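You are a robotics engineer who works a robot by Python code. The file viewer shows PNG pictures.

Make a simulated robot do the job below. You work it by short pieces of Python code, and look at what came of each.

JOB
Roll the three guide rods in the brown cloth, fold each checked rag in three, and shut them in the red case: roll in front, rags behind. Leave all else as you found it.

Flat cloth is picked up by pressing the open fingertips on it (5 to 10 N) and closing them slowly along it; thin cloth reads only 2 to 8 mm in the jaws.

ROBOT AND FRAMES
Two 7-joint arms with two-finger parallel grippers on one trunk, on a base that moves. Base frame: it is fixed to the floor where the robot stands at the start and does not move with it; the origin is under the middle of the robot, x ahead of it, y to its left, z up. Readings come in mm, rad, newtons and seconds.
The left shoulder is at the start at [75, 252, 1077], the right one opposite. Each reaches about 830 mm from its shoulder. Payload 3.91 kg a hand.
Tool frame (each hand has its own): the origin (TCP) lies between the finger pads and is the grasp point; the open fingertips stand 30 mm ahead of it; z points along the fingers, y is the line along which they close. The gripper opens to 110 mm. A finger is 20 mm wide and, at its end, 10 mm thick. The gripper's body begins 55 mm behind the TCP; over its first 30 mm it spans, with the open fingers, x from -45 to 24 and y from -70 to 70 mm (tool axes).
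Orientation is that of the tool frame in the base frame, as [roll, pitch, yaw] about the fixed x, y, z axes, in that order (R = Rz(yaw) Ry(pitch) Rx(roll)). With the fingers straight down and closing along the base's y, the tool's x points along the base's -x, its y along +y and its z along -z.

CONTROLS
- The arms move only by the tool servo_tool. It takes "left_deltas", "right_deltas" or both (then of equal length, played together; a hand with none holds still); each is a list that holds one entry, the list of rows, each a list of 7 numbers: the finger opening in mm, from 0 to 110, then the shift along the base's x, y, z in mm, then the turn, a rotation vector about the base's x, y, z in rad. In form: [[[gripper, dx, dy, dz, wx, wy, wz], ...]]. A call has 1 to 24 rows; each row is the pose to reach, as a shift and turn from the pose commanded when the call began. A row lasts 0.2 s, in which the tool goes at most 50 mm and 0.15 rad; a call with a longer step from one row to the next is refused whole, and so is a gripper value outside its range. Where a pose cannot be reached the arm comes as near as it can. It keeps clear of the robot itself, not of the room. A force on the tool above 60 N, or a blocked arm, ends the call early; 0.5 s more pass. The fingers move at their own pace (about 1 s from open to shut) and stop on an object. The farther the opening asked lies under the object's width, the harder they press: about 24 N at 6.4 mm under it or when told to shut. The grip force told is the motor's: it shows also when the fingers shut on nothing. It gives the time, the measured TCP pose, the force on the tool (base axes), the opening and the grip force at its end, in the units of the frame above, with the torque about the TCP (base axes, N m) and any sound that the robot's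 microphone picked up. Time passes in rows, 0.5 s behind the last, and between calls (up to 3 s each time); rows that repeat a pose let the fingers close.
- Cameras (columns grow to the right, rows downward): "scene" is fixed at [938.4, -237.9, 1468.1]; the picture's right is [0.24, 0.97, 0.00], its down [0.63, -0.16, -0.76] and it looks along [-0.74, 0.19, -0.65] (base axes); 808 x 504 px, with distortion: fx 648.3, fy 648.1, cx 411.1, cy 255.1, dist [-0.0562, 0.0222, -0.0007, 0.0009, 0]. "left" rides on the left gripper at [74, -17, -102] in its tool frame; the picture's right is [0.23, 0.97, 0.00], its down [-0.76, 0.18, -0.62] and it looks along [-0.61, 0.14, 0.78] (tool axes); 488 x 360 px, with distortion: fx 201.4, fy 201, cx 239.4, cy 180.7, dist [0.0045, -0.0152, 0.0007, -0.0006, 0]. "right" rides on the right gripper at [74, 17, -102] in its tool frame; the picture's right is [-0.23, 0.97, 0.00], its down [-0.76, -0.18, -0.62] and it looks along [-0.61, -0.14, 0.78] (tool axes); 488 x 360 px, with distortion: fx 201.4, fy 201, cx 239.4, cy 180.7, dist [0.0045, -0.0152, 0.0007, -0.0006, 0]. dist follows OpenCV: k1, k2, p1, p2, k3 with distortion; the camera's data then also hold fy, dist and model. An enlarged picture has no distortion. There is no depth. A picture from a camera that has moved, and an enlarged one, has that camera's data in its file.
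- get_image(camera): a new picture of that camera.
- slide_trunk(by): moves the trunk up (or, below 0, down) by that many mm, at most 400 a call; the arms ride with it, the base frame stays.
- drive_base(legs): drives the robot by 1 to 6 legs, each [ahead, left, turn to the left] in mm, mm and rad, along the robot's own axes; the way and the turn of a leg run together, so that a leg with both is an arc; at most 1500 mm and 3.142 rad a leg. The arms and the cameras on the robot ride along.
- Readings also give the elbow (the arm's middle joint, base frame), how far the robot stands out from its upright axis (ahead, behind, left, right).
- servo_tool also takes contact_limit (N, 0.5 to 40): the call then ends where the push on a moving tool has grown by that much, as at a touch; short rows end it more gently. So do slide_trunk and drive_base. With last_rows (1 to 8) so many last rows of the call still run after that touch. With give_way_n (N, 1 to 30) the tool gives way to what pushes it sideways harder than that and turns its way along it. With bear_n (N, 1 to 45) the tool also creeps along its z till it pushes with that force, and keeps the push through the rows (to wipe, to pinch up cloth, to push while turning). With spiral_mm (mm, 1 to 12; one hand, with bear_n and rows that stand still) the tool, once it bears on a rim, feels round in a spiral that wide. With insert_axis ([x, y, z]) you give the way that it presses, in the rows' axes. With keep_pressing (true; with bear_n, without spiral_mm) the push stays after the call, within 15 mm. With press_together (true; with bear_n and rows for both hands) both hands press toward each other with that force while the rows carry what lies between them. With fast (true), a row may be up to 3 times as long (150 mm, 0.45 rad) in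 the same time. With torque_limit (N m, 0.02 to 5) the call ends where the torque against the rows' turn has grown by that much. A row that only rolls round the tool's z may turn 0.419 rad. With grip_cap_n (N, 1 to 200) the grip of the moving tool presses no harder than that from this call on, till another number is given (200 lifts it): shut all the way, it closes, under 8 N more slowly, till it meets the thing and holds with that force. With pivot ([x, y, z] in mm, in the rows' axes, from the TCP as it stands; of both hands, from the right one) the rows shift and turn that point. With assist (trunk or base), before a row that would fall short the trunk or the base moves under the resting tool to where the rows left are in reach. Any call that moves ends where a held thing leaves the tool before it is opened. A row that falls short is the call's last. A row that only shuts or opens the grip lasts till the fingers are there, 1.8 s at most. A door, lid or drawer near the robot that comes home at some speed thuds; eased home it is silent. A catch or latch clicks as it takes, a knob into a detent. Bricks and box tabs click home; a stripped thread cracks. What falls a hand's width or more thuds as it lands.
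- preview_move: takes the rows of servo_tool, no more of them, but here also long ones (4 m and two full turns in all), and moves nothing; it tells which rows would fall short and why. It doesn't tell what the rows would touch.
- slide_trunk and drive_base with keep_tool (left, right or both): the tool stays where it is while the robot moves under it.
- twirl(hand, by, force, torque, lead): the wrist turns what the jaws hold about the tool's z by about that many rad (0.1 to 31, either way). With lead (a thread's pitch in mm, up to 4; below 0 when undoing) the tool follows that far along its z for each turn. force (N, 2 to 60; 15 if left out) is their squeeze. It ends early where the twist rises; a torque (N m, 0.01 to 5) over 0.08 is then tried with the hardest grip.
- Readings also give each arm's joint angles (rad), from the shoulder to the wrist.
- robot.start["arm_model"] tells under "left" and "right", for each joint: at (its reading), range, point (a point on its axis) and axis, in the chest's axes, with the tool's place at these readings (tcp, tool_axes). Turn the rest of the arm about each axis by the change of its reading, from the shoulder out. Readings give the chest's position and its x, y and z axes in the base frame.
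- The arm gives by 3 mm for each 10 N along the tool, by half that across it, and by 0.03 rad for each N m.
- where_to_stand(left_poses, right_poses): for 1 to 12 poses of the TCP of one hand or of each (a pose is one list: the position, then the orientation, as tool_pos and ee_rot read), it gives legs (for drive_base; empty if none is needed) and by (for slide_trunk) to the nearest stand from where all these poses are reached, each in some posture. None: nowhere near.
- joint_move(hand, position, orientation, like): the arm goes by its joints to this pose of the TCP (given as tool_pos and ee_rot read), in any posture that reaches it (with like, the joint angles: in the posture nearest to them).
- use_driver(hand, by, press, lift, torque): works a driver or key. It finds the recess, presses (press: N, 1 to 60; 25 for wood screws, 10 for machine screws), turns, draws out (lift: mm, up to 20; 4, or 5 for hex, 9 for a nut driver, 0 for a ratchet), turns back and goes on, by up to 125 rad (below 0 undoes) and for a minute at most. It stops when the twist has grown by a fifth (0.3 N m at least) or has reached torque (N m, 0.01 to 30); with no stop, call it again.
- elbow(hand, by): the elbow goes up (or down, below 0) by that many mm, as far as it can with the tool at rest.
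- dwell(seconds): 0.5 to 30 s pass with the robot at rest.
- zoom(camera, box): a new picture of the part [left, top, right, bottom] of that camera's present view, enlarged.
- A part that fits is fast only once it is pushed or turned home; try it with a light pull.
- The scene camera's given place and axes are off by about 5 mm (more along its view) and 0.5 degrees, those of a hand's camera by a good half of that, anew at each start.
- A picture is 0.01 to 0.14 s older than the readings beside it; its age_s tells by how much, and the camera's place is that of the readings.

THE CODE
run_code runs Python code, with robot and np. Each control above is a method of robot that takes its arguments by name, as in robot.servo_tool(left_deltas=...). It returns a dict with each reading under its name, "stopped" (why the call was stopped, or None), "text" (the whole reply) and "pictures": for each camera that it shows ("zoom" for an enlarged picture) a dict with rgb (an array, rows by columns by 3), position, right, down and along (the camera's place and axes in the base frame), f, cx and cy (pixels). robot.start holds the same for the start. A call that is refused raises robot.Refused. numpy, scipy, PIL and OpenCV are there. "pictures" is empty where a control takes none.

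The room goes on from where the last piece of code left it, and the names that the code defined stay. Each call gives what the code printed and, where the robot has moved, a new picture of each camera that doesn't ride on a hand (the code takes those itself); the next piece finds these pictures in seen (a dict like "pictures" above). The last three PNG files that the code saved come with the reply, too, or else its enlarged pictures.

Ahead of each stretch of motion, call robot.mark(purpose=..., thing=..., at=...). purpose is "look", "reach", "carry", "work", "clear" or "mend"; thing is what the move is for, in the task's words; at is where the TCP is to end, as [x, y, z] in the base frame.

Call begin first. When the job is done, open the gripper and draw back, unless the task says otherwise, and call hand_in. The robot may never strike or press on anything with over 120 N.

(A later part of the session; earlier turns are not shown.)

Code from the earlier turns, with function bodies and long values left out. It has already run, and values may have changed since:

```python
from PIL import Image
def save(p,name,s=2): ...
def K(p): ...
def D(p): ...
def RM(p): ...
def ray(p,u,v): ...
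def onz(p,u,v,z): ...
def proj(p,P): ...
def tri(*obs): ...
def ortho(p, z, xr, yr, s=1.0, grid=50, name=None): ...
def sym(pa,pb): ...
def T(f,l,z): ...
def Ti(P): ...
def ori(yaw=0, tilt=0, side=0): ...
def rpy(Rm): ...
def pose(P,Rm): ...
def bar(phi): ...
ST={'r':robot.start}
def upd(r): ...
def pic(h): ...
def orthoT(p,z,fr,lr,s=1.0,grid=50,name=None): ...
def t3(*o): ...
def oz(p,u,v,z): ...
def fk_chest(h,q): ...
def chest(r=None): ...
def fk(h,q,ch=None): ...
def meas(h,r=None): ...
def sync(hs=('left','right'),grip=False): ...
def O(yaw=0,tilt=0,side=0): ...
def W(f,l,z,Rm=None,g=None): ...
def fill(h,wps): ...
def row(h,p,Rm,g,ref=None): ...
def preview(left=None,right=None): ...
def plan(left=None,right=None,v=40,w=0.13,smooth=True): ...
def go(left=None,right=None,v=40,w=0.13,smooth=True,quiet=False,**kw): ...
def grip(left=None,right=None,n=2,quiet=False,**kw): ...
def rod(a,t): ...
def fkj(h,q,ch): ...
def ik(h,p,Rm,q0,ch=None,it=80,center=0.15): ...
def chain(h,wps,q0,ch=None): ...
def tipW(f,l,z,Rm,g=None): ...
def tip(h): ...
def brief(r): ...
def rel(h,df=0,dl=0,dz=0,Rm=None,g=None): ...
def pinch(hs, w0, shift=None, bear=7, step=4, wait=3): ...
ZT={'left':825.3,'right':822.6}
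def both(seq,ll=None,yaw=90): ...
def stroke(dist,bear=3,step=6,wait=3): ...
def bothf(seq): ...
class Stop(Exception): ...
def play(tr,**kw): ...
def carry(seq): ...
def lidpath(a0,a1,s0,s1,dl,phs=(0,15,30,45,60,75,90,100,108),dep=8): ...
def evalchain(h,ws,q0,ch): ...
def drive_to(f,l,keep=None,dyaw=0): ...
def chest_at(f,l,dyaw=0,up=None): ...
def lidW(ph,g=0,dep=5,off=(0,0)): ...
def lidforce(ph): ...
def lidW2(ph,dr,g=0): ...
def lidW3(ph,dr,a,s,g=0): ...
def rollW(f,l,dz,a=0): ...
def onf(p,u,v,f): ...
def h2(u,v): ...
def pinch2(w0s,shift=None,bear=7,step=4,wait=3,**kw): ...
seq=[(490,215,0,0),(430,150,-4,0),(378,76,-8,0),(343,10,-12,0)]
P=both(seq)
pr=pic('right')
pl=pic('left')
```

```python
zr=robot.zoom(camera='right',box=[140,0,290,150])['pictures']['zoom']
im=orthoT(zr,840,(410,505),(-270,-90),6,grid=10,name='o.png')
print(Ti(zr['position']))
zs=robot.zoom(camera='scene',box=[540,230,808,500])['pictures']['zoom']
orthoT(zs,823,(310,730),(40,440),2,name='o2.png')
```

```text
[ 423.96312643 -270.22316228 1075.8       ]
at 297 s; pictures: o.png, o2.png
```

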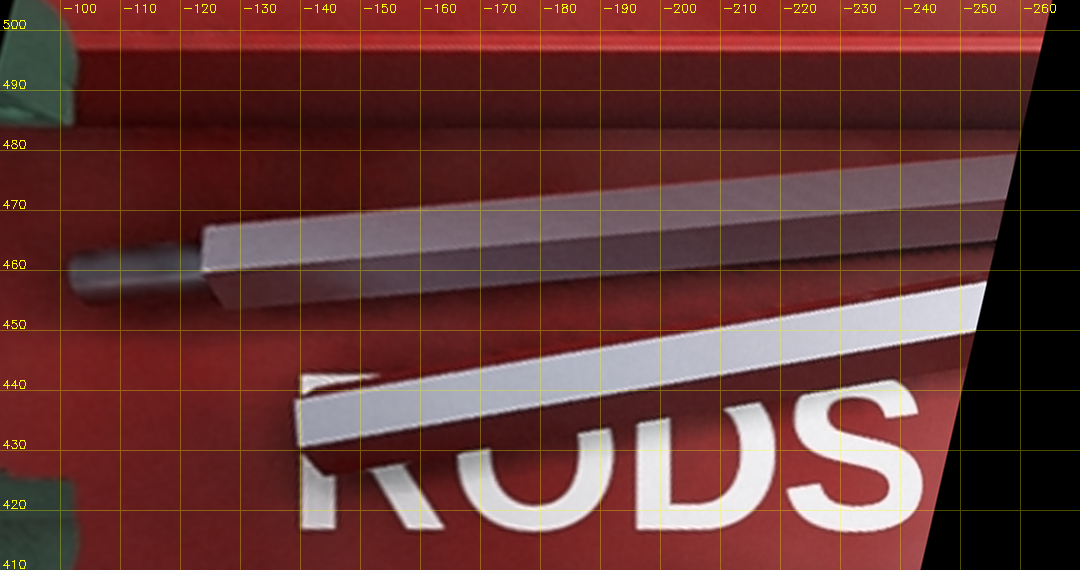

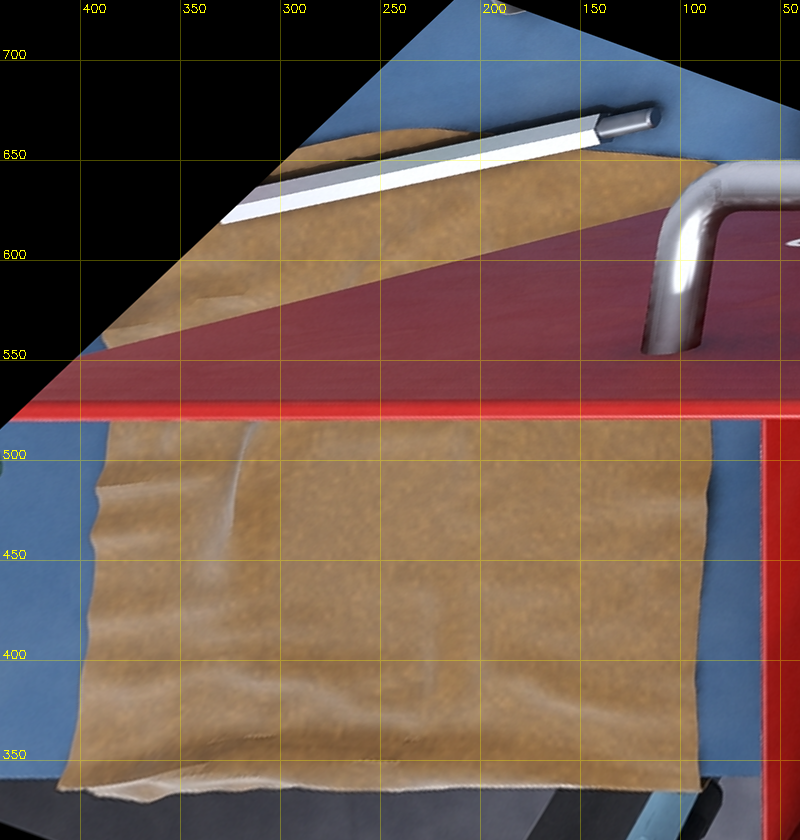

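```python
zs2=robot.zoom(camera='scene',box=[700,385,808,495])['pictures']['zoom']
a=orthoT(zs2,837,(610,710),(90,340),4,grid=20)
zl=robot.zoom(camera='left',box=[60,0,260,120])['pictures']['zoom']
b=orthoT(zl,840.3,(610,710),(90,340),4,grid=20)
Image.fromarray(np.vstack([a,b])).save('o.png')
chain('left',[tipW(655,222,860,O(103,0,0)),tipW(655,222,827,O(103,0,0)),tipW(581,236,827,O(90,0,0))],np.array(ST['r']['left_joint angles']))
chain('right',[tipW(441,-205,860,O(98,-2,0)),tipW(442,-234,827,O(98,-2,0)),tipW(440,-200,960,O(95,0,0)),tipW(520,100,950,O(90,0,0)),tipW(552,236,824,O(90,0,0))],np.array(ST['r']['right_joint angles']))
```

```text
[655. 222. 890.] [ 1.46 -0.01 -1.66  0.77 -1.7   1.32 -0.53] err 0 margin 0.39 [ 430.  417. 1161.]
   [655. 222. 857.] [ 1.39 -0.06 -1.64  0.65 -1.74  1.28 -0.59] err 0 margin 0.34 [ 421.  400. 1141.]
   [581. 236. 857.] [ 1.42  0.19 -1.73  1.23 -1.8   1.27 -0.46] err 0 margin 0.59 [ 425.  484. 1145.]
   [ 442. -205.  890.] [ 1.03  1.28 -1.29  1.94  1.26 -1.3  -1.04] err 0 margin 0.57 [ 204. -364. 1180.]
   [ 443. -234.  857.] [ 0.86  1.27 -1.17  1.83  1.23 -1.24 -1.15] err 0 margin 0.68 [ 195. -363. 1164.]
   [ 440. -200.  990.] [ 1.17  1.38 -1.19  2.1   1.4  -1.48 -0.95] err 0 margin 0.41 [ 188. -375. 1214.]
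   [520. 100. 980.] [ 1.65  0.49 -1.72  1.79  1.46 -1.41 -0.26] err 0 margin 0.60 [ 413. -185. 1223.]
   [552. 236. 854.] [ 1.31  0.02 -1.6   1.15  1.19 -1.37 -0.4 ] err 0 margin 0.42 [ 411.  -29. 1115.]
at 297 s; pictures: o.png
```

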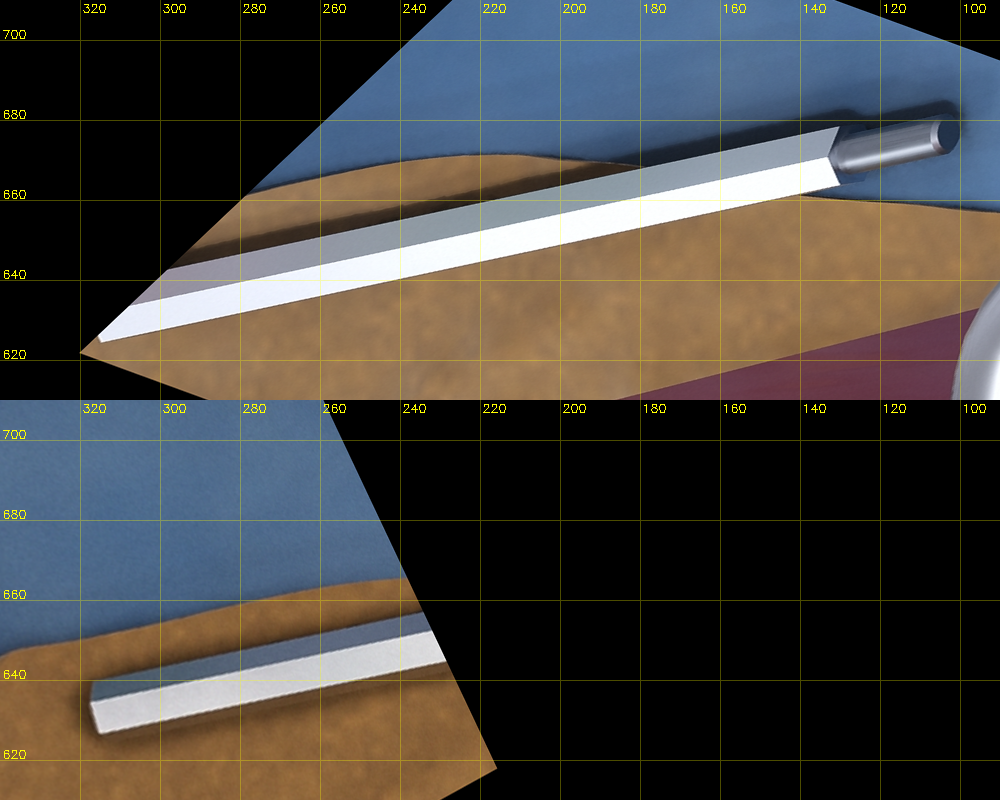

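```python
robot.mark(purpose='mend',thing='guide rods',at=T(443,-233,857).tolist())
RA=O(101.5,0,-5); RB=O(98,-2,0)
r=go(left=[tipW(642,240,890,RA,30),tipW(650.3,221.5,850,RA,30)],right=[tipW(440.5,-200,900,RB,26),tipW(440.3,-205,848,RB,26)],v=[28,20])
r=go(left=[tipW(650.3,221.5,838,RA,30),tipW(650.3,221.5,ZT['left']+2.8,RA,30)],right=[tipW(440.3,-208,834,RB,26),tipW(442,-233,828,RB,26)],v=6,contact_limit=9)
pr=pic('right'); pl=pic('left'); save(pr,'r.png',2); save(pl,'l.png',2)
```

```text
t=299.2 left: T[651.2 224.4 877.5] tip[651.1 221.8 847.6] w=28.6 g=0.1 F=[-0.8  0.3  0.5] q=[1.45, 0.05, -1.68, 0.84, -1.64, 1.23, -0.56] el=[ 430.  437. 1155.]
   right: T[ 442.1 -205.1  874.6] tip[ 441.  -205.1  844.6] w=25.9 g=0.1 F=[0.  0.3 0. ] q=[1.72, 1.23, -2.16, 1.92, 1.36, -1.04, -0.97] el=[ 241. -359. 1233.]
STOPPED stopped in row 3 (right hand): the force on the tool changed by as much as was asked; the commanded pose now l
t=300.4 left: T[651.  224.4 870.1] tip[650.9 221.8 840.2] w=28.6 g=0.0 F=[-0.6  0.1  0.7] q=[1.43, 0.04, -1.68, 0.8, -1.64, 1.22, -0.58] el=[ 428.  432. 1151.]
   right: T[ 442.  -205.9  869. ] tip[ 441. -206.  839.] w=25.4 g=0.2 F=[-1.2 -2.   3.4] q=[1.7, 1.22, -2.15, 1.9, 1.35, -1.02, -0.97] el=[ 242. -358. 1231.]
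at 301 s; pictures: scene, r.png, l.png
```

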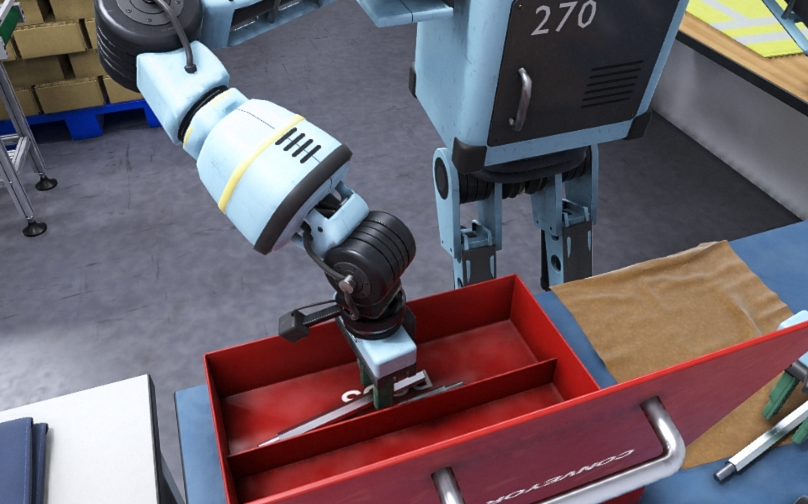

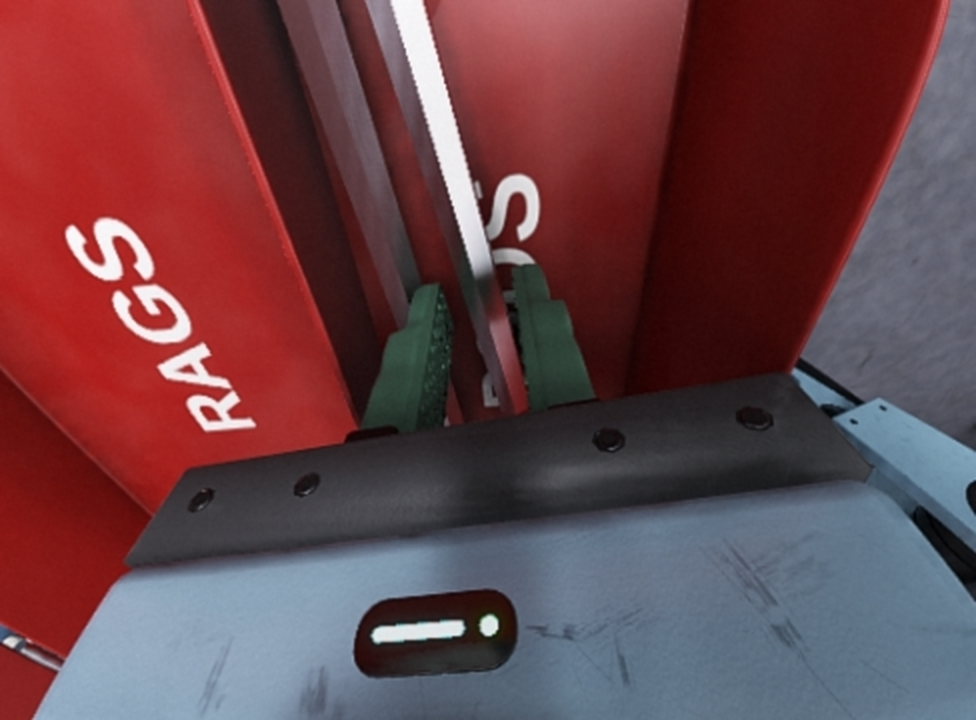

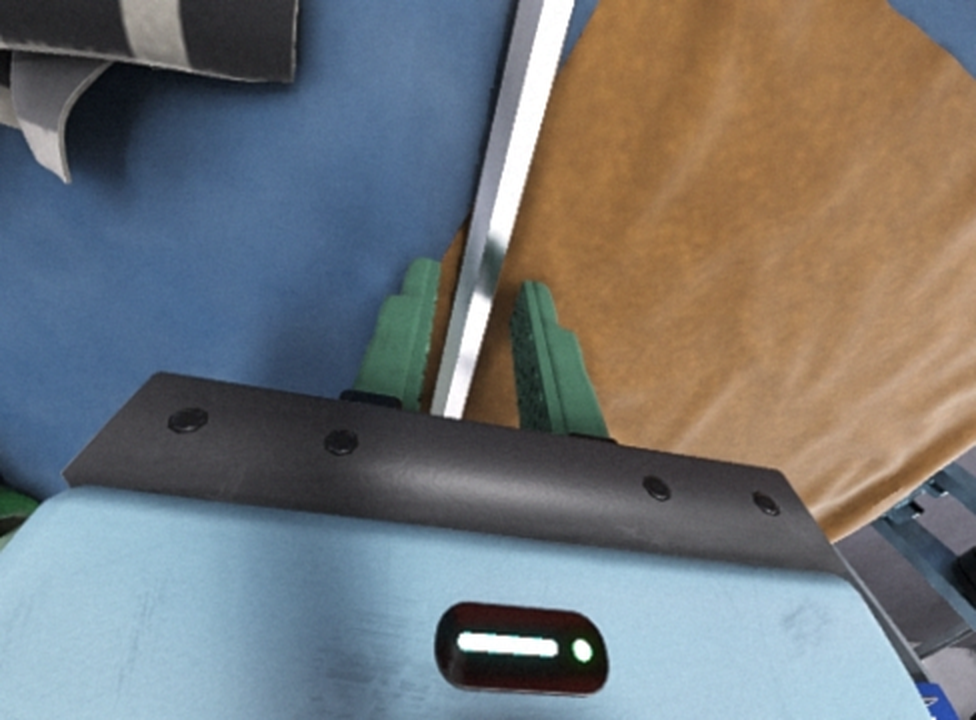

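```python
zr=robot.zoom(camera='right',box=[120,0,320,200])['pictures']['zoom']
a=orthoT(zr,839,(410,505),(-290,-150),6,grid=10)
zs=robot.zoom(camera='scene',box=[250,350,480,460])['pictures']['zoom']
b=orthoT(zs,839,(400,505),(-370,-90),3,grid=10)
Image.fromarray(np.vstack([a,b])).save('o.png')
print(ST['r']['right_moment'],ST['r']['right_contact_force'])
```

```text
[-0.11, -0.04, -0.07] [-1.0, -2.1, 3.4]
at 301 s; pictures: o.png
```

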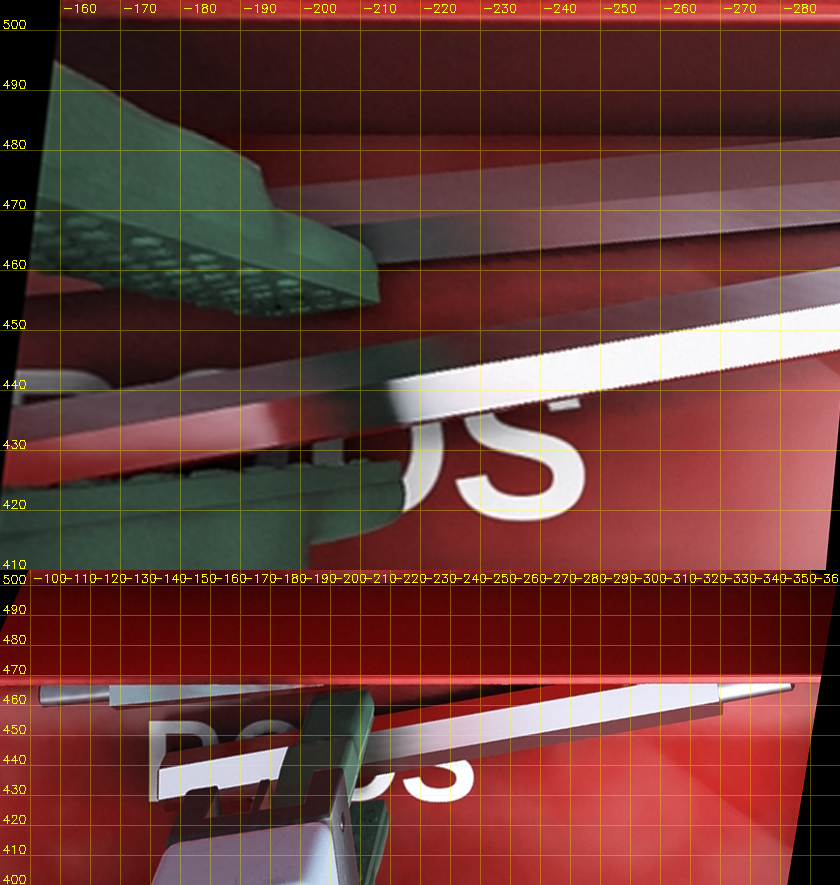

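```python
robot.mark(purpose='mend',thing='guide rods',at=T(440,-233,861).tolist())
RB=O(99,-2,0)
r=go(left=[tipW(650.5,221.5,836,RA,29),tipW(650.5,221.5,832,RA,29),tipW(650.5,221.5,ZT['left']+2.8,RA,29)],right=[tipW(437.5,-212,840,RB,26),tipW(439.3,-231,837,RB,26),tipW(439.5,-233,831.5,RB,26)],v=[6,8,4],contact_limit=6)
if not r['stopped']:
    r=grip(left=0,right=0,n=2)
```

```text
STOPPED stopped in row 6 (right hand): the force on the tool changed by as much as was asked; the commanded pose now l
t=302.9 left: T[650.4 224.4 859.4] tip[650.4 221.8 829.5] w=28.6 g=0.1 F=[-0.8  0.3  0.8] q=[1.42, 0.02, -1.68, 0.77, -1.65, 1.21, -0.6] el=[ 425.  427. 1146.]
   right: T[ 440.2 -231.   862. ] tip[ 439. -231.  832.] w=25.9 g=0.1 F=[-0.1  0.1 -0.1] q=[1.68, 1.26, -2.15, 1.85, 1.38, -1.01, -1.08] el=[ 232. -362. 1230.]
at 303 s; pictures: scene
```

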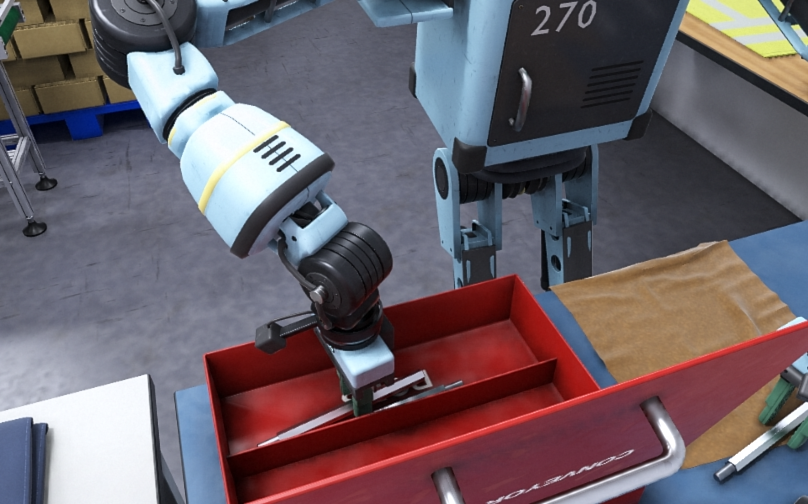

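```python
robot.mark(purpose='mend',thing='guide rods',at=T(440,-231,900).tolist())
r=go(left=[tipW(650.4,221.6,ZT['left']+2.8,RA,0)],right=[tipW(440.3,-231,831.8,RB,0)],quiet=True)
r=grip(left=0,right=0,n=1)
if 13<r['left_width']<18 and 13<r['right_width']<18:
    r=go(left=[tipW(650,222,850,RA,0)],right=[tipW(438,-231,865,RB,0)],v=12)
    print(r['left_moment'],r['right_moment'])
    pl=pic('left'); orthoT(pl,826,(480,700),(120,440),2.5,grid=20,name='o.png')
```

```text
t=303.8 left: T[650.2 224.4 858.8] tip[650.4 221.8 828.9] w=15.7 g=24.2 F=[-0.8  0.9  3. ] q=[1.41, 0.03, -1.68, 0.78, -1.65, 1.2, -0.59] el=[ 426.  430. 1145.]
   right: T[ 442.3 -230.3  862.7] tip[ 441.2 -230.3  832.7] w=15.4 g=23.8 F=[2.5 0.  1.8] q=[1.68, 1.25, -2.15, 1.85, 1.38, -1.0, -1.08] el=[ 233. -362. 1230.]
t=304.9 left: T[650.3 224.3 880.4] tip[650.4 221.7 850.5] w=15.7 g=24.2 F=[-0.6  0.1 -2.4] q=[1.45, 0.06, -1.68, 0.86, -1.65, 1.23, -0.55] el=[ 430.  440. 1157.]
   right: T[ 439.4 -230.9  895.9] tip[ 438.2 -230.9  865.9] w=15.4 g=23.8 F=[-0.1  0.2 -2.9] q=[1.74, 1.31, -2.11, 1.92, 1.4, -1.1, -1.09] el=[ 216. -368. 1238.]
[0.01, -0.08, 0.02] [-0.01, -0.02, -0.01]
at 305 s; pictures: scene, o.png
```

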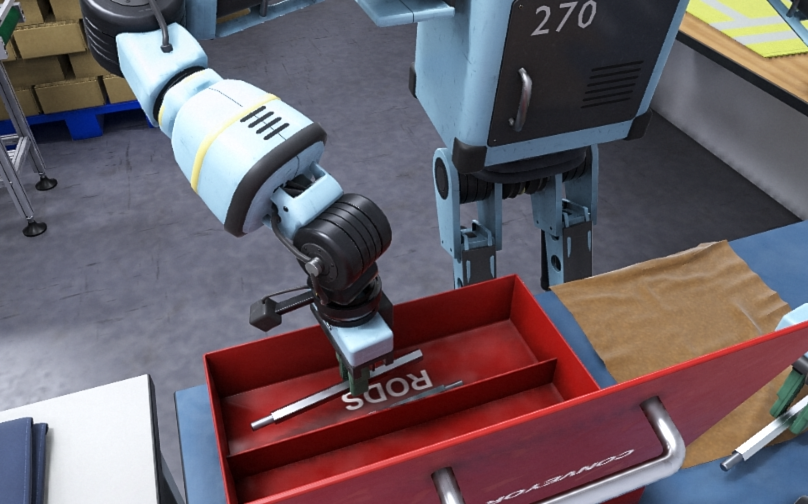

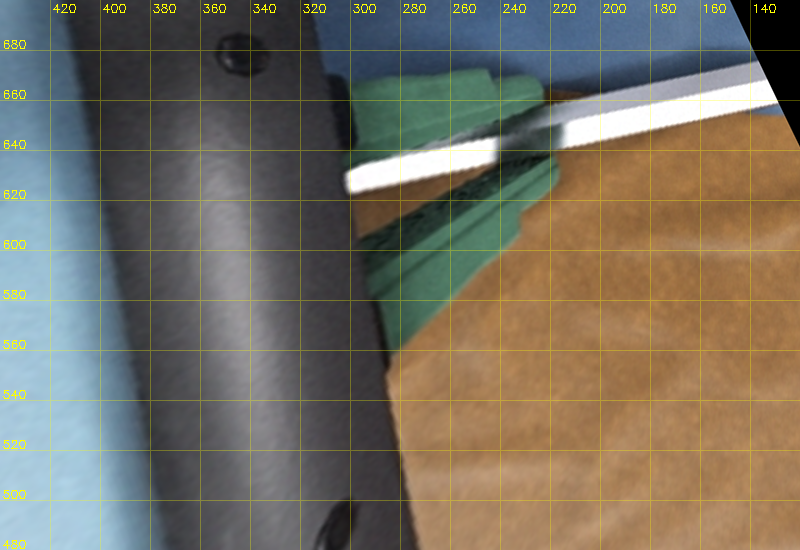

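```python
robot.mark(purpose='mend',thing='guide rods onto the brown cloth',at=T(581,249,858).tolist())
RA2=O(90,0,-5); RB2=O(90,-2,0)
r=go(left=[tipW(620,234,853,O(96,0,-5)),tipW(590,246,848,O(91,0,-5)),tipW(581,249,835,RA2)],right=[tipW(436,-225,925,O(97,-2,0)),tipW(450,-150,950,O(93,-2,0)),tipW(490,-20,950,RB2)],v=[22,28,30])
r=go(left=[tipW(581,249,826.5,RA2)],v=3,contact_limit=2.5)
```

```text
t=307.7 left: T[581.4 251.1 864.8] tip[581.4 248.5 834.9] w=15.7 g=23.2 F=[-0.6  0.5 -2. ] q=[1.44, 0.28, -1.74, 1.31, -1.74, 1.18, -0.48] el=[ 423.  513. 1154.]
   right: T[491.2 -20.2 979.6] tip[490.1 -20.2 949.6] w=15.4 g=23.6 F=[-0.4 -0.4 -3. ] q=[1.82, 0.81, -1.95, 1.98, 1.54, -1.27, -0.42] el=[ 356. -276. 1266.]
STOPPED stopped in row 3 (left hand): the force on the tool changed by as much as was asked; the commanded pose now li
t=309.0 left: T[581.3 252.  858.9] tip[581.3 249.4 829. ] w=15.7 g=24.5 F=[-0.4  0.  -1.9] q=[1.43, 0.28, -1.75, 1.3, -1.75, 1.18, -0.49] el=[ 422.  511. 1151.]
   right: T[491.4 -19.7 979.5] tip[490.2 -19.7 949.5] w=15.4 g=23.9 F=[-0.1  0.  -2.7] q=[1.82, 0.81, -1.95, 1.98, 1.54, -1.27, -0.42] el=[ 356. -276. 1266.]
at 309 s; pictures: scene
```

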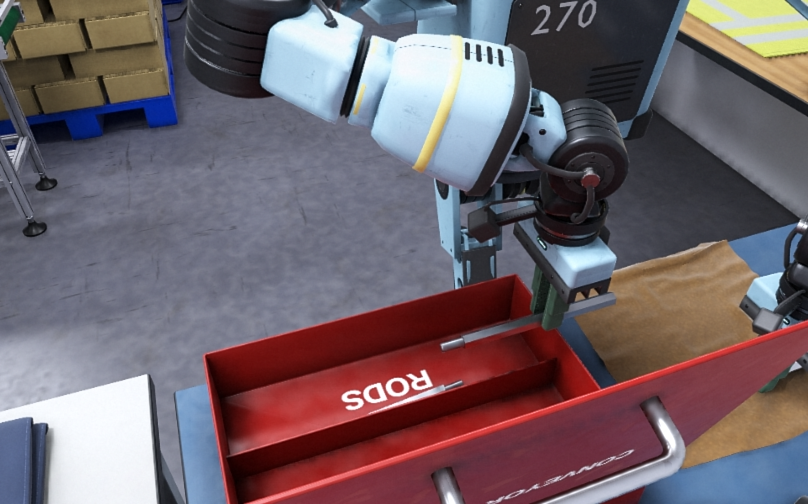

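```python
robot.mark(purpose='mend',thing='second guide rod onto the brown cloth',at=T(551,249,880).tolist())
grip(left=28,n=1,quiet=True)
r=go(left=[tipW(581,253,870,RA2,28),tipW(570,380,910,O(90,0,-3),44),tipW(565,450,915,O(90,0,0),48),tipW(565,455,915,O(90,0,0),48)],
     right=[tipW(493,-10,950,RB2),tipW(515,100,935,RB2),tipW(543,215,880,RB2),tipW(551,249,848,RB2)],v=[22,36,36,22])
pr=pic('right'); a=orthoT(pr,837.5,(520,690),(80,300),4,grid=20,name='o.png'); save(pr,'r.png',2)
```

```text
t=312.6 left: T[565.4 455.  944.8] tip[565.5 454.9 914.8] w=47.5 g=0.0 F=[-0.9  0.2  0.4] q=[1.59, 0.81, -1.74, 1.69, -1.7, 1.32, -0.67] el=[ 358.  671. 1214.]
   right: T[552.2 249.3 877.7] tip[550.9 249.3 847.7] w=15.4 g=24.3 F=[-0.1 -0.2 -2.8] q=[1.53, -0.05, -1.9, 1.12, 1.57, -1.22, -0.38] el=[ 429.   -7. 1180.]
at 313 s; pictures: scene, o.png, r.png
```

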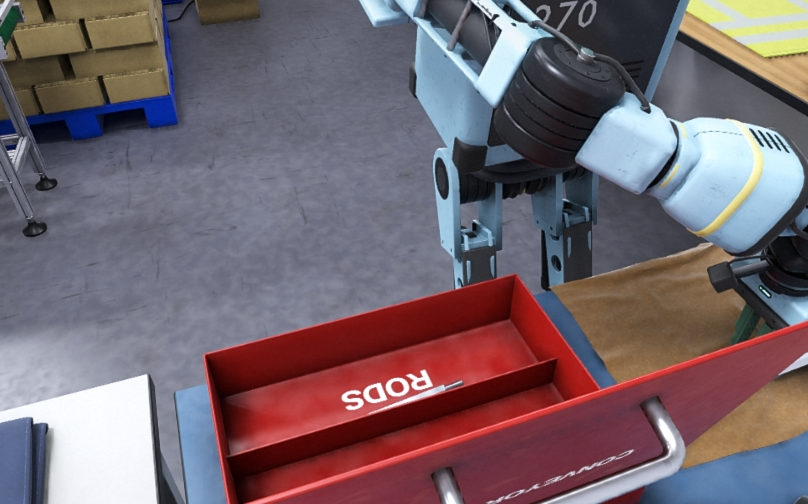

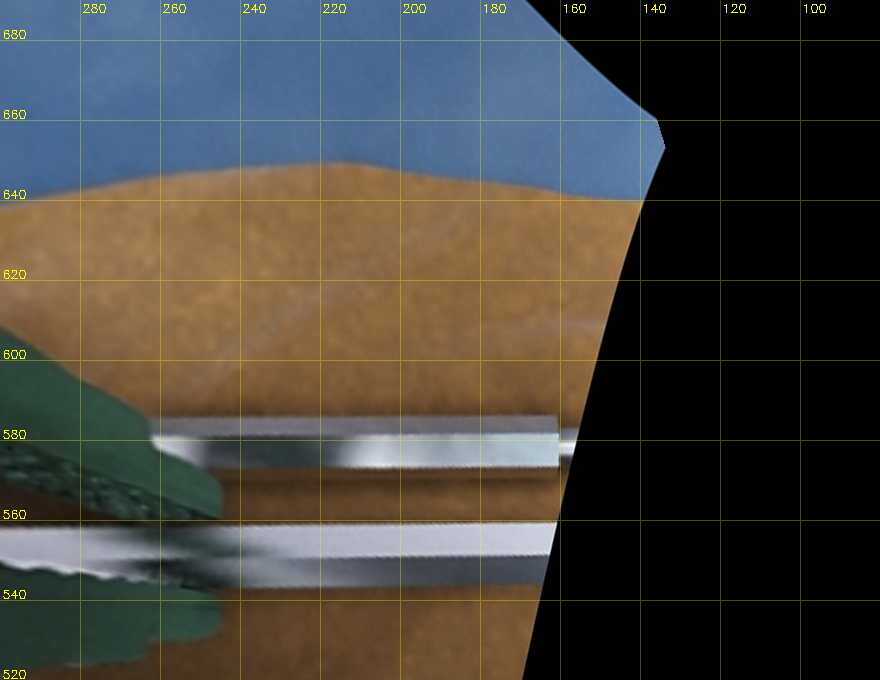

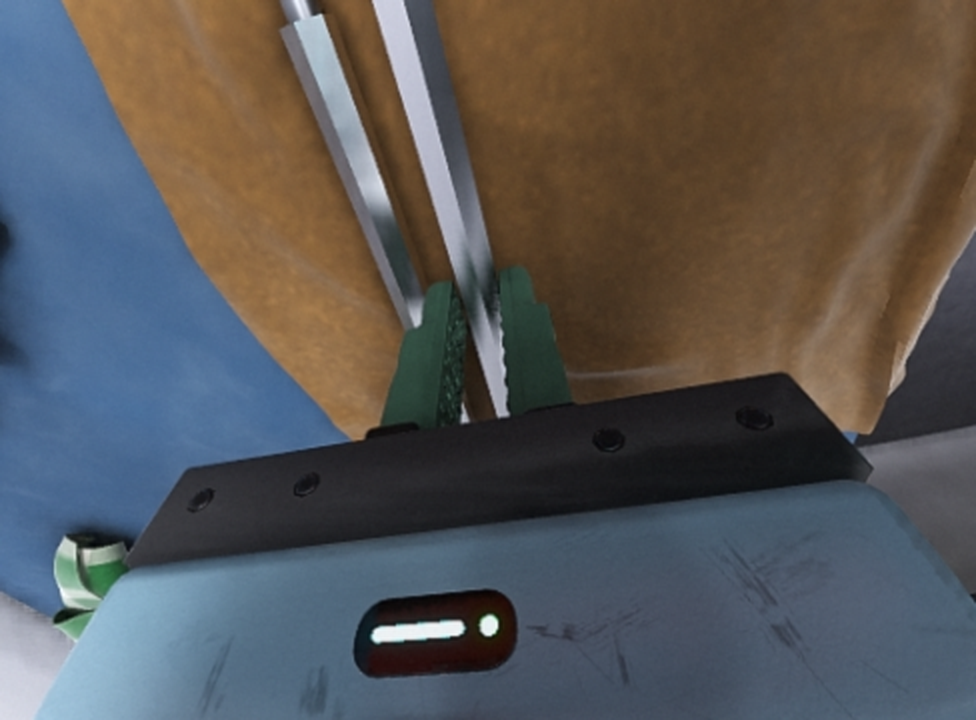

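```python
robot.mark(purpose='mend',thing='second guide rod onto the brown cloth',at=T(550,252,856).tolist())
r=go(right=[tipW(550,252,831,RB2)],v=12,quiet=True)
r=go(right=[tipW(550,252,822.5,RB2)],v=3,contact_limit=2.5)
z0=tip('right')[2]
RV=O(90,0,0)
r=go(right=[tipW(548,252,z0,RB2,22),tipW(548,252,z0+8,RB2,22),tipW(552,250,845,RB2,30),tipW(564,250,845,RV,54),tipW(564,250,843,RV,54)],v=[4,8,12,12,2],quiet=True)
pr=pic('right'); a=orthoT(pr,837.5,(520,620),(140,300),5,grid=10,name='o.png'); brief(r)
```

```text
STOPPED stopped in row 2 (right hand): the force on the tool changed by as much as was asked; the commanded pose now l
t=314.5 left: T[565.3 454.6 944.4] tip[565.4 454.5 914.4] w=47.5 g=0.2 F=[-0.7  0.1  0.5] q=[1.59, 0.81, -1.74, 1.69, -1.7, 1.32, -0.67] el=[ 359.  671. 1214.]
   right: T[551.1 251.9 859.5] tip[549.9 251.9 829.5] w=15.7 g=24.1 F=[-0.2  0.3 -2.5] q=[1.49, -0.08, -1.9, 1.07, 1.55, -1.2, -0.4] el=[ 4.250e+02 -1.000e+00  1.167e+03]
t=315.8 left: T[565.1 454.6 944.4] tip[565.2 454.5 914.4] w=47.5 g=0.1 F=[-0.8  0.1  0.5] q=[1.59, 0.81, -1.74, 1.69, -1.7, 1.32, -0.67] el=[ 358.  671. 1214.]
   right: T[563.5 250.3 872.7] tip[563.5 250.2 842.7] w=53.7 g=0.1 F=[-0.1  0.1 -0.2] q=[1.52, -0.07, -1.9, 1.08, 1.52, -1.2, -0.39] el=[ 428.   -3. 1175.]
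at 316 s; pictures: scene, o.png
```

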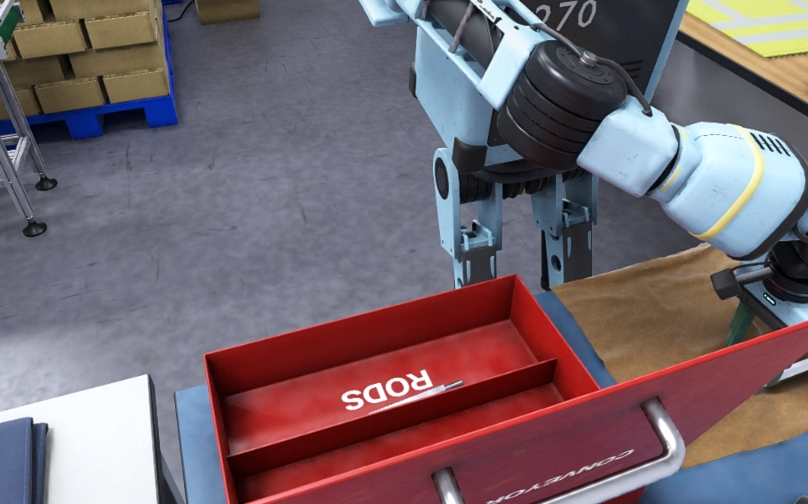

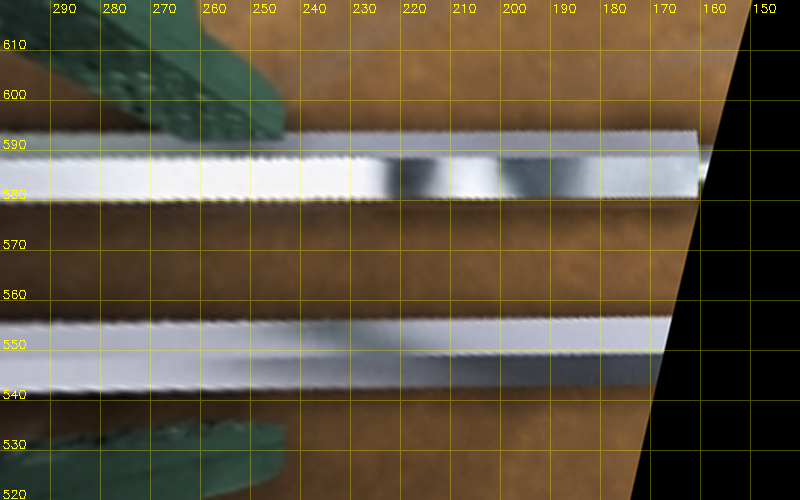

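```python
robot.mark(purpose='work',thing='guide rods side by side',at=T(571,250,856).tolist())
r=go(right=[tipW(568,250,843,RV,64),tipW(568,250,835,RV,64),tipW(568,250,827,RV,64)],v=[4,8,6],contact_limit=6)
if not r['stopped']:
    tr={'right':[tipW(568+3*min(1,(64-w)/20),250,827,RV,w) for w in (56,50,45,41,37,33,33)]}
    r=play(tr); brief(r)
pr=pic('right'); a=orthoT(pr,838,(520,620),(140,300),5,grid=10,name='o.png'); save(pr,'r.png',2)
```

```text
t=317.1 left: T[565.1 454.6 944.6] tip[565.2 454.5 914.6] w=47.5 g=0.0 F=[-0.8  0.2  0.4] q=[1.59, 0.81, -1.74, 1.69, -1.7, 1.32, -0.67] el=[ 358.  671. 1214.]
   right: T[568.2 250.4 856.8] tip[568.2 250.4 826.8] w=63.7 g=0.1 F=[ 0.2  0.1 -0.1] q=[1.48, -0.09, -1.9, 1.01, 1.51, -1.19, -0.42] el=[ 424.    5. 1164.]
t=318.8 left: T[565.1 454.6 944.6] tip[565.2 454.5 914.6] w=47.5 g=0.0 F=[-0.8  0.1  0.6] q=[1.59, 0.81, -1.74, 1.69, -1.7, 1.32, -0.67] el=[ 358.  671. 1214.]
   right: T[571.  250.5 857. ] tip[571.  250.5 827. ] w=32.7 g=0.0 F=[ 0.1  0.2 -0.3] q=[1.48, -0.1, -1.89, 0.99, 1.52, -1.19, -0.44] el=[ 423.    6. 1163.]
at 319 s; pictures: scene, o.png, r.png
```

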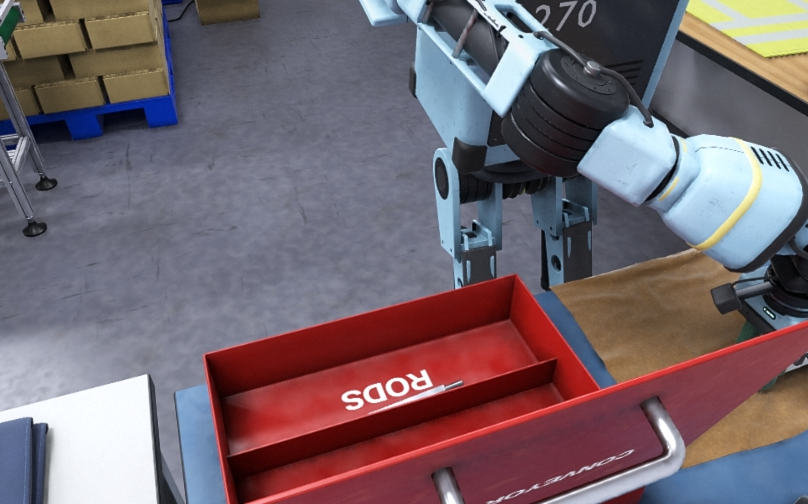

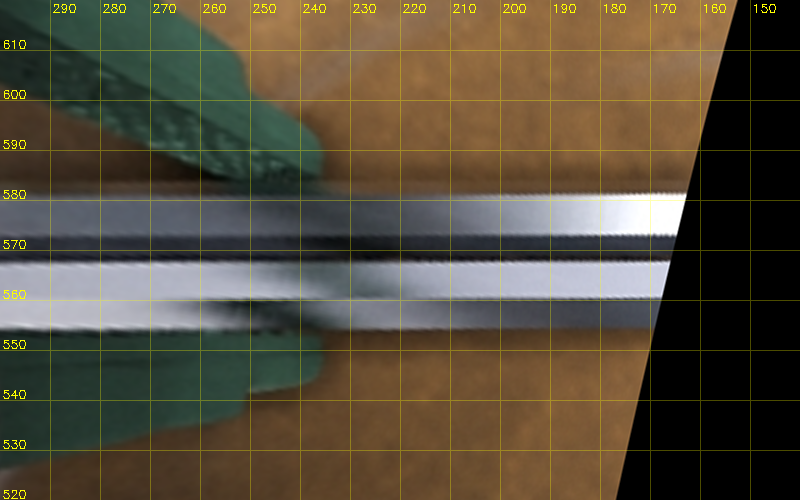

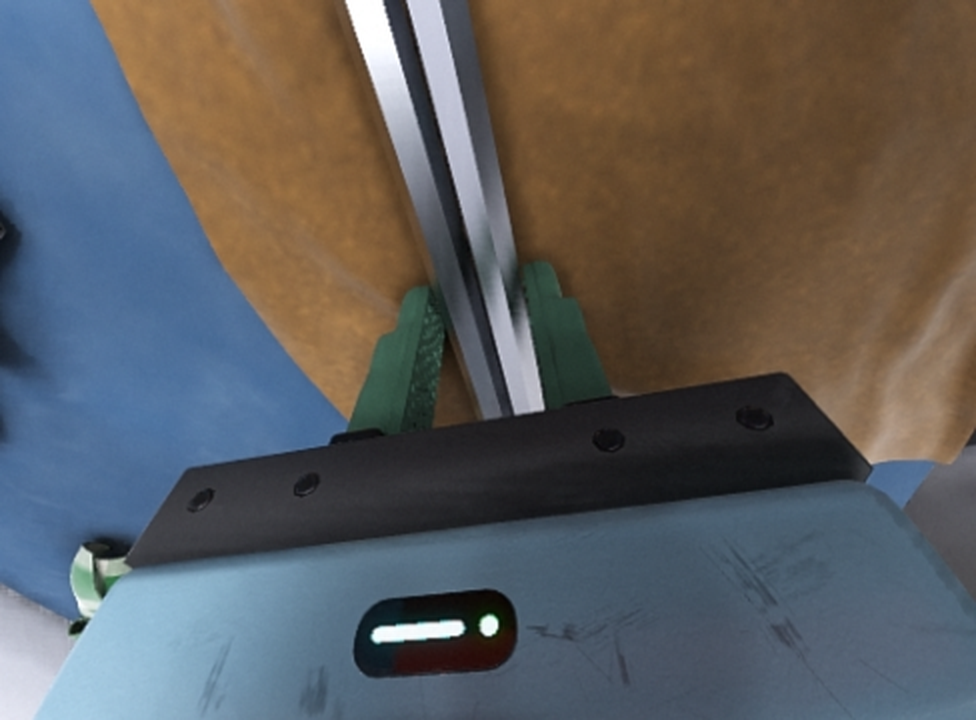

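```python
robot.mark(purpose='mend',thing='third guide rod',at=T(458,-160,905).tolist())
grip(right=42,n=1,quiet=True)
RC=O(95,6,0)
r=go(right=[tipW(570,246,865,RV,42),tipW(530,120,935,RV,30),tipW(480,-50,955,O(92,2,0),26),tipW(462,-150,935,RC,26),tipW(461,-160,880,RC,26)],v=[22,40,42,36,24])
zr=robot.zoom(camera='right',box=[120,0,320,200])['pictures']['zoom']
a=orthoT(zr,845,(430,510),(-260,-90),6,grid=10,name='o.png'); print(Ti(zr['position']))
```

```text
t=322.9 left: T[565.3 454.6 944.9] tip[565.4 454.5 914.9] w=47.5 g=0.0 F=[-0.6 -0.2  0.9] q=[1.59, 0.81, -1.74, 1.68, -1.7, 1.32, -0.67] el=[ 358.  670. 1215.]
   right: T[ 457.9 -159.4  909.8] tip[ 461.  -159.4  880. ] w=25.7 g=0.0 F=[-0.2  0.1 -0.5] q=[1.71, 1.22, -2.06, 2.06, 1.22, -1.07, -0.72] el=[ 246. -356. 1237.]
[ 437.17926407 -233.78892418 1010.8       ]
at 323 s; pictures: scene, o.png
```

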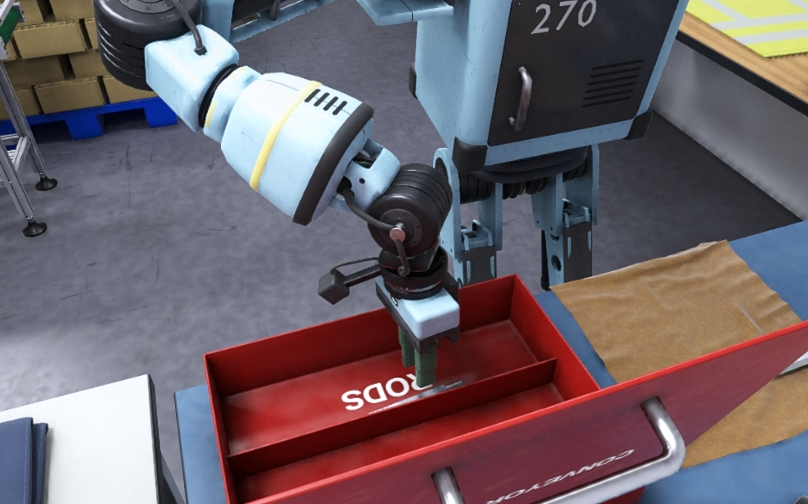

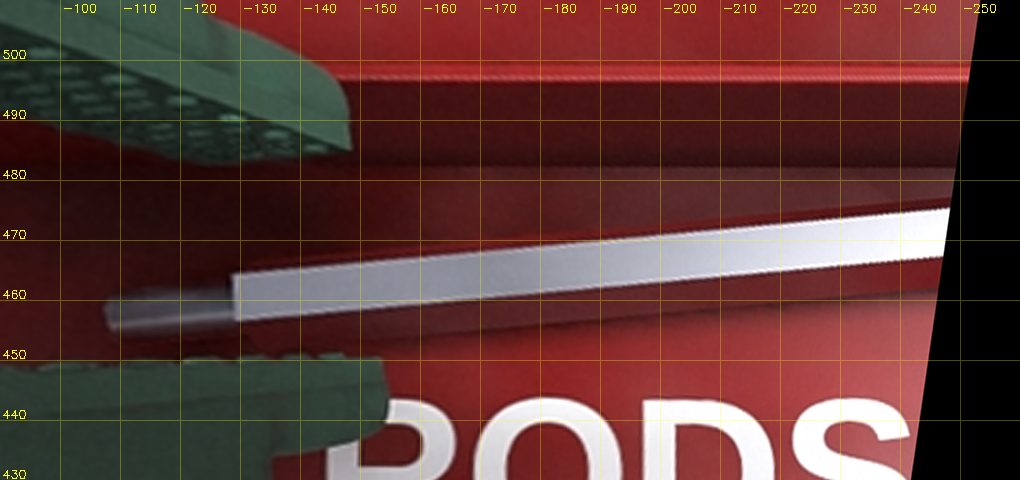

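```python
robot.mark(purpose='mend',thing='third guide rod',at=T(446,-219,862).tolist())
r=go(right=[tipW(459,-150,852,RC,26)],v=16,quiet=True)
r=go(right=[tipW(459,-149,835,RC,26),tipW(450,-165,834,O(95,3,0),26),tipW(446,-195,833,O(95,0,0),26),tipW(446,-219,832.5,O(95,-1,0),26)],v=[6,8,10,10],contact_limit=7)
pr=pic('right'); a=orthoT(pr,845,(410,500),(-310,-170),6,grid=10,name='o.png')
```

```text
STOPPED stopped in row 6 (right hand): the force on the tool changed by as much as was asked; the commanded pose now l
t=325.8 left: T[565.1 454.7 944.3] tip[565.3 454.6 914.3] w=47.5 g=0.1 F=[-0.6  0.6  0.6] q=[1.59, 0.81, -1.74, 1.69, -1.7, 1.31, -0.67] el=[ 358.  671. 1214.]
   right: T[ 449.8 -160.1  864.4] tip[ 451.8 -160.1  834.5] w=25.7 g=0.1 F=[-0.1  0.  -0.3] q=[1.64, 1.16, -2.12, 1.98, 1.19, -0.98, -0.7] el=[ 261. -348. 1224.]
at 326 s; pictures: scene, o.png
```

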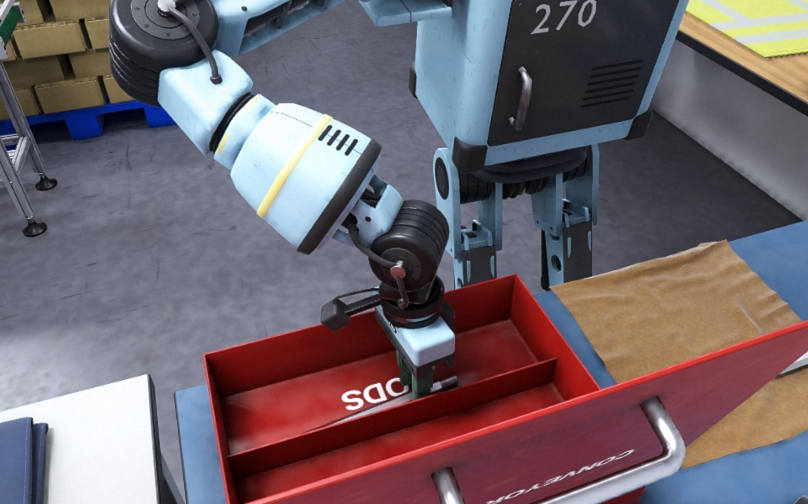

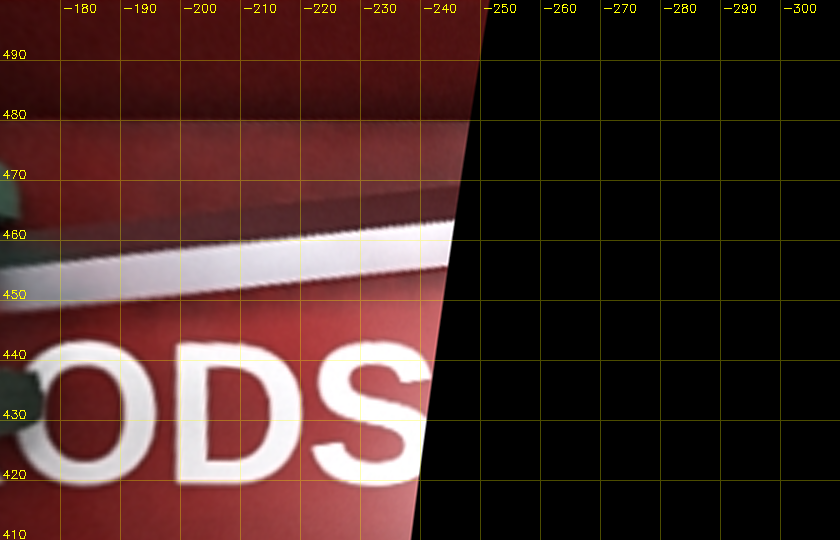

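```python
RC2=O(96,1,0)
r=go(right=[tipW(452.5,-180,835,O(96,2,0),26),tipW(456.5,-219,834.5,RC2,26)],v=14,quiet=True)
r=go(right=[tipW(456.5,-219,831.5,RC2,26)],v=2,contact_limit=4)
r=grip(right=0,n=2)
if 13<r['right_width']<18:
    r=go(right=[tipW(452,-219,880,RC2,0)],v=14); print(r['right_moment'])
```

```text
t=328.0 left: T[565.1 454.8 944.3] tip[565.2 454.7 914.3] w=47.5 g=0.0 F=[-0.6  0.4  0.4] q=[1.59, 0.81, -1.74, 1.69, -1.7, 1.31, -0.67] el=[ 358.  671. 1214.]
   right: T[ 455.7 -218.3  860.8] tip[ 456.1 -218.4  830.8] w=25.7 g=0.1 F=[ 0.3  0.2 -0.2] q=[1.64, 1.22, -2.11, 1.85, 1.33, -0.98, -0.96] el=[ 240. -357. 1226.]
t=328.8 left: T[565.1 455.  943.9] tip[565.2 454.9 913.9] w=47.5 g=0.0 F=[-0.7  0.4  0.7] q=[1.59, 0.81, -1.74, 1.68, -1.7, 1.31, -0.67] el=[ 358.  671. 1214.]
   right: T[ 456.7 -218.3  861.8] tip[ 457.3 -218.4  831.8] w=15.7 g=23.8 F=[2.4 0.3 2.1] q=[1.64, 1.22, -2.11, 1.85, 1.33, -0.97, -0.96] el=[ 240. -358. 1227.]
t=330.1 left: T[565.2 454.9 944.2] tip[565.3 454.8 914.2] w=47.5 g=0.1 F=[-0.5  0.2  0.7] q=[1.59, 0.81, -1.74, 1.69, -1.7, 1.31, -0.67] el=[ 358.  671. 1214.]
   right: T[ 451.1 -218.9  909.6] tip[ 451.5 -219.   879.6] w=15.7 g=24.0 F=[-0.4  0.1 -2.9] q=[1.72, 1.31, -2.05, 1.95, 1.36, -1.11, -0.98] el=[ 216. -368. 1239.]
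[-0.01, -0.05, 0.0]
at 330 s; pictures: scene
```

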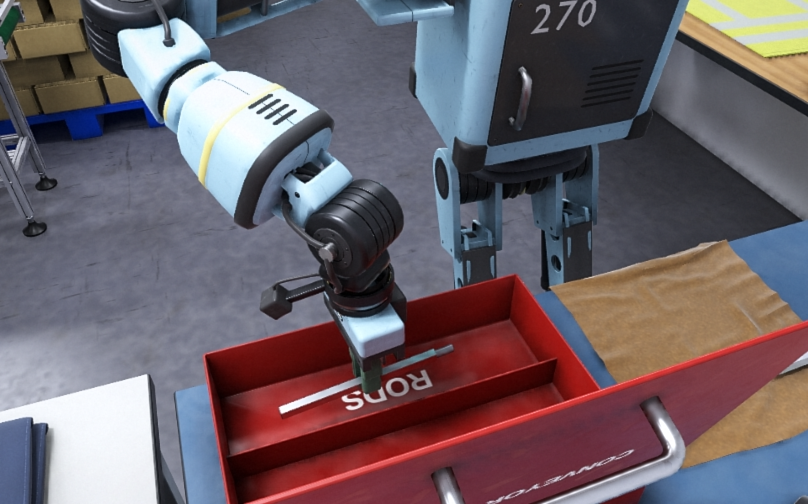

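```python
robot.mark(purpose='mend',thing='third guide rod onto the other two',at=T(569,242,882).tolist())
r=go(right=[tipW(452,-205,935,O(95,0,0)),tipW(475,-80,952,O(92,0,0)),tipW(530,120,935,RV),tipW(563,225,885,RV),tipW(569,242,856,RV)],v=[26,36,40,34,18])
zr=robot.zoom(camera='right',box=[130,0,310,200])['pictures']['zoom']
a=orthoT(zr,839,(540,610),(140,270),7,grid=10); b=orthoT(zr,871,(540,610),(140,270),7,grid=10); Image.fromarray(np.vstack([a,b])).save('o.png'); save(zr,'r.png',2); print(Ti(zr['position']))
```

```text
t=334.0 left: T[564.8 454.7 943.6] tip[564.9 454.7 913.6] w=47.5 g=0.1 F=[-1.   0.1  0.5] q=[1.58, 0.8, -1.74, 1.68, -1.7, 1.31, -0.67] el=[ 358.  670. 1215.]
   right: T[568.  242.2 884.8] tip[567.9 242.3 854.8] w=15.7 g=24.1 F=[-0.4  0.  -3.2] q=[1.54, -0.04, -1.9, 1.1, 1.56, -1.2, -0.4] el=[ 429.  -11. 1185.]
[551.27871709 168.81331727 987.5       ]
at 334 s; pictures: scene, o.png, r.png
```

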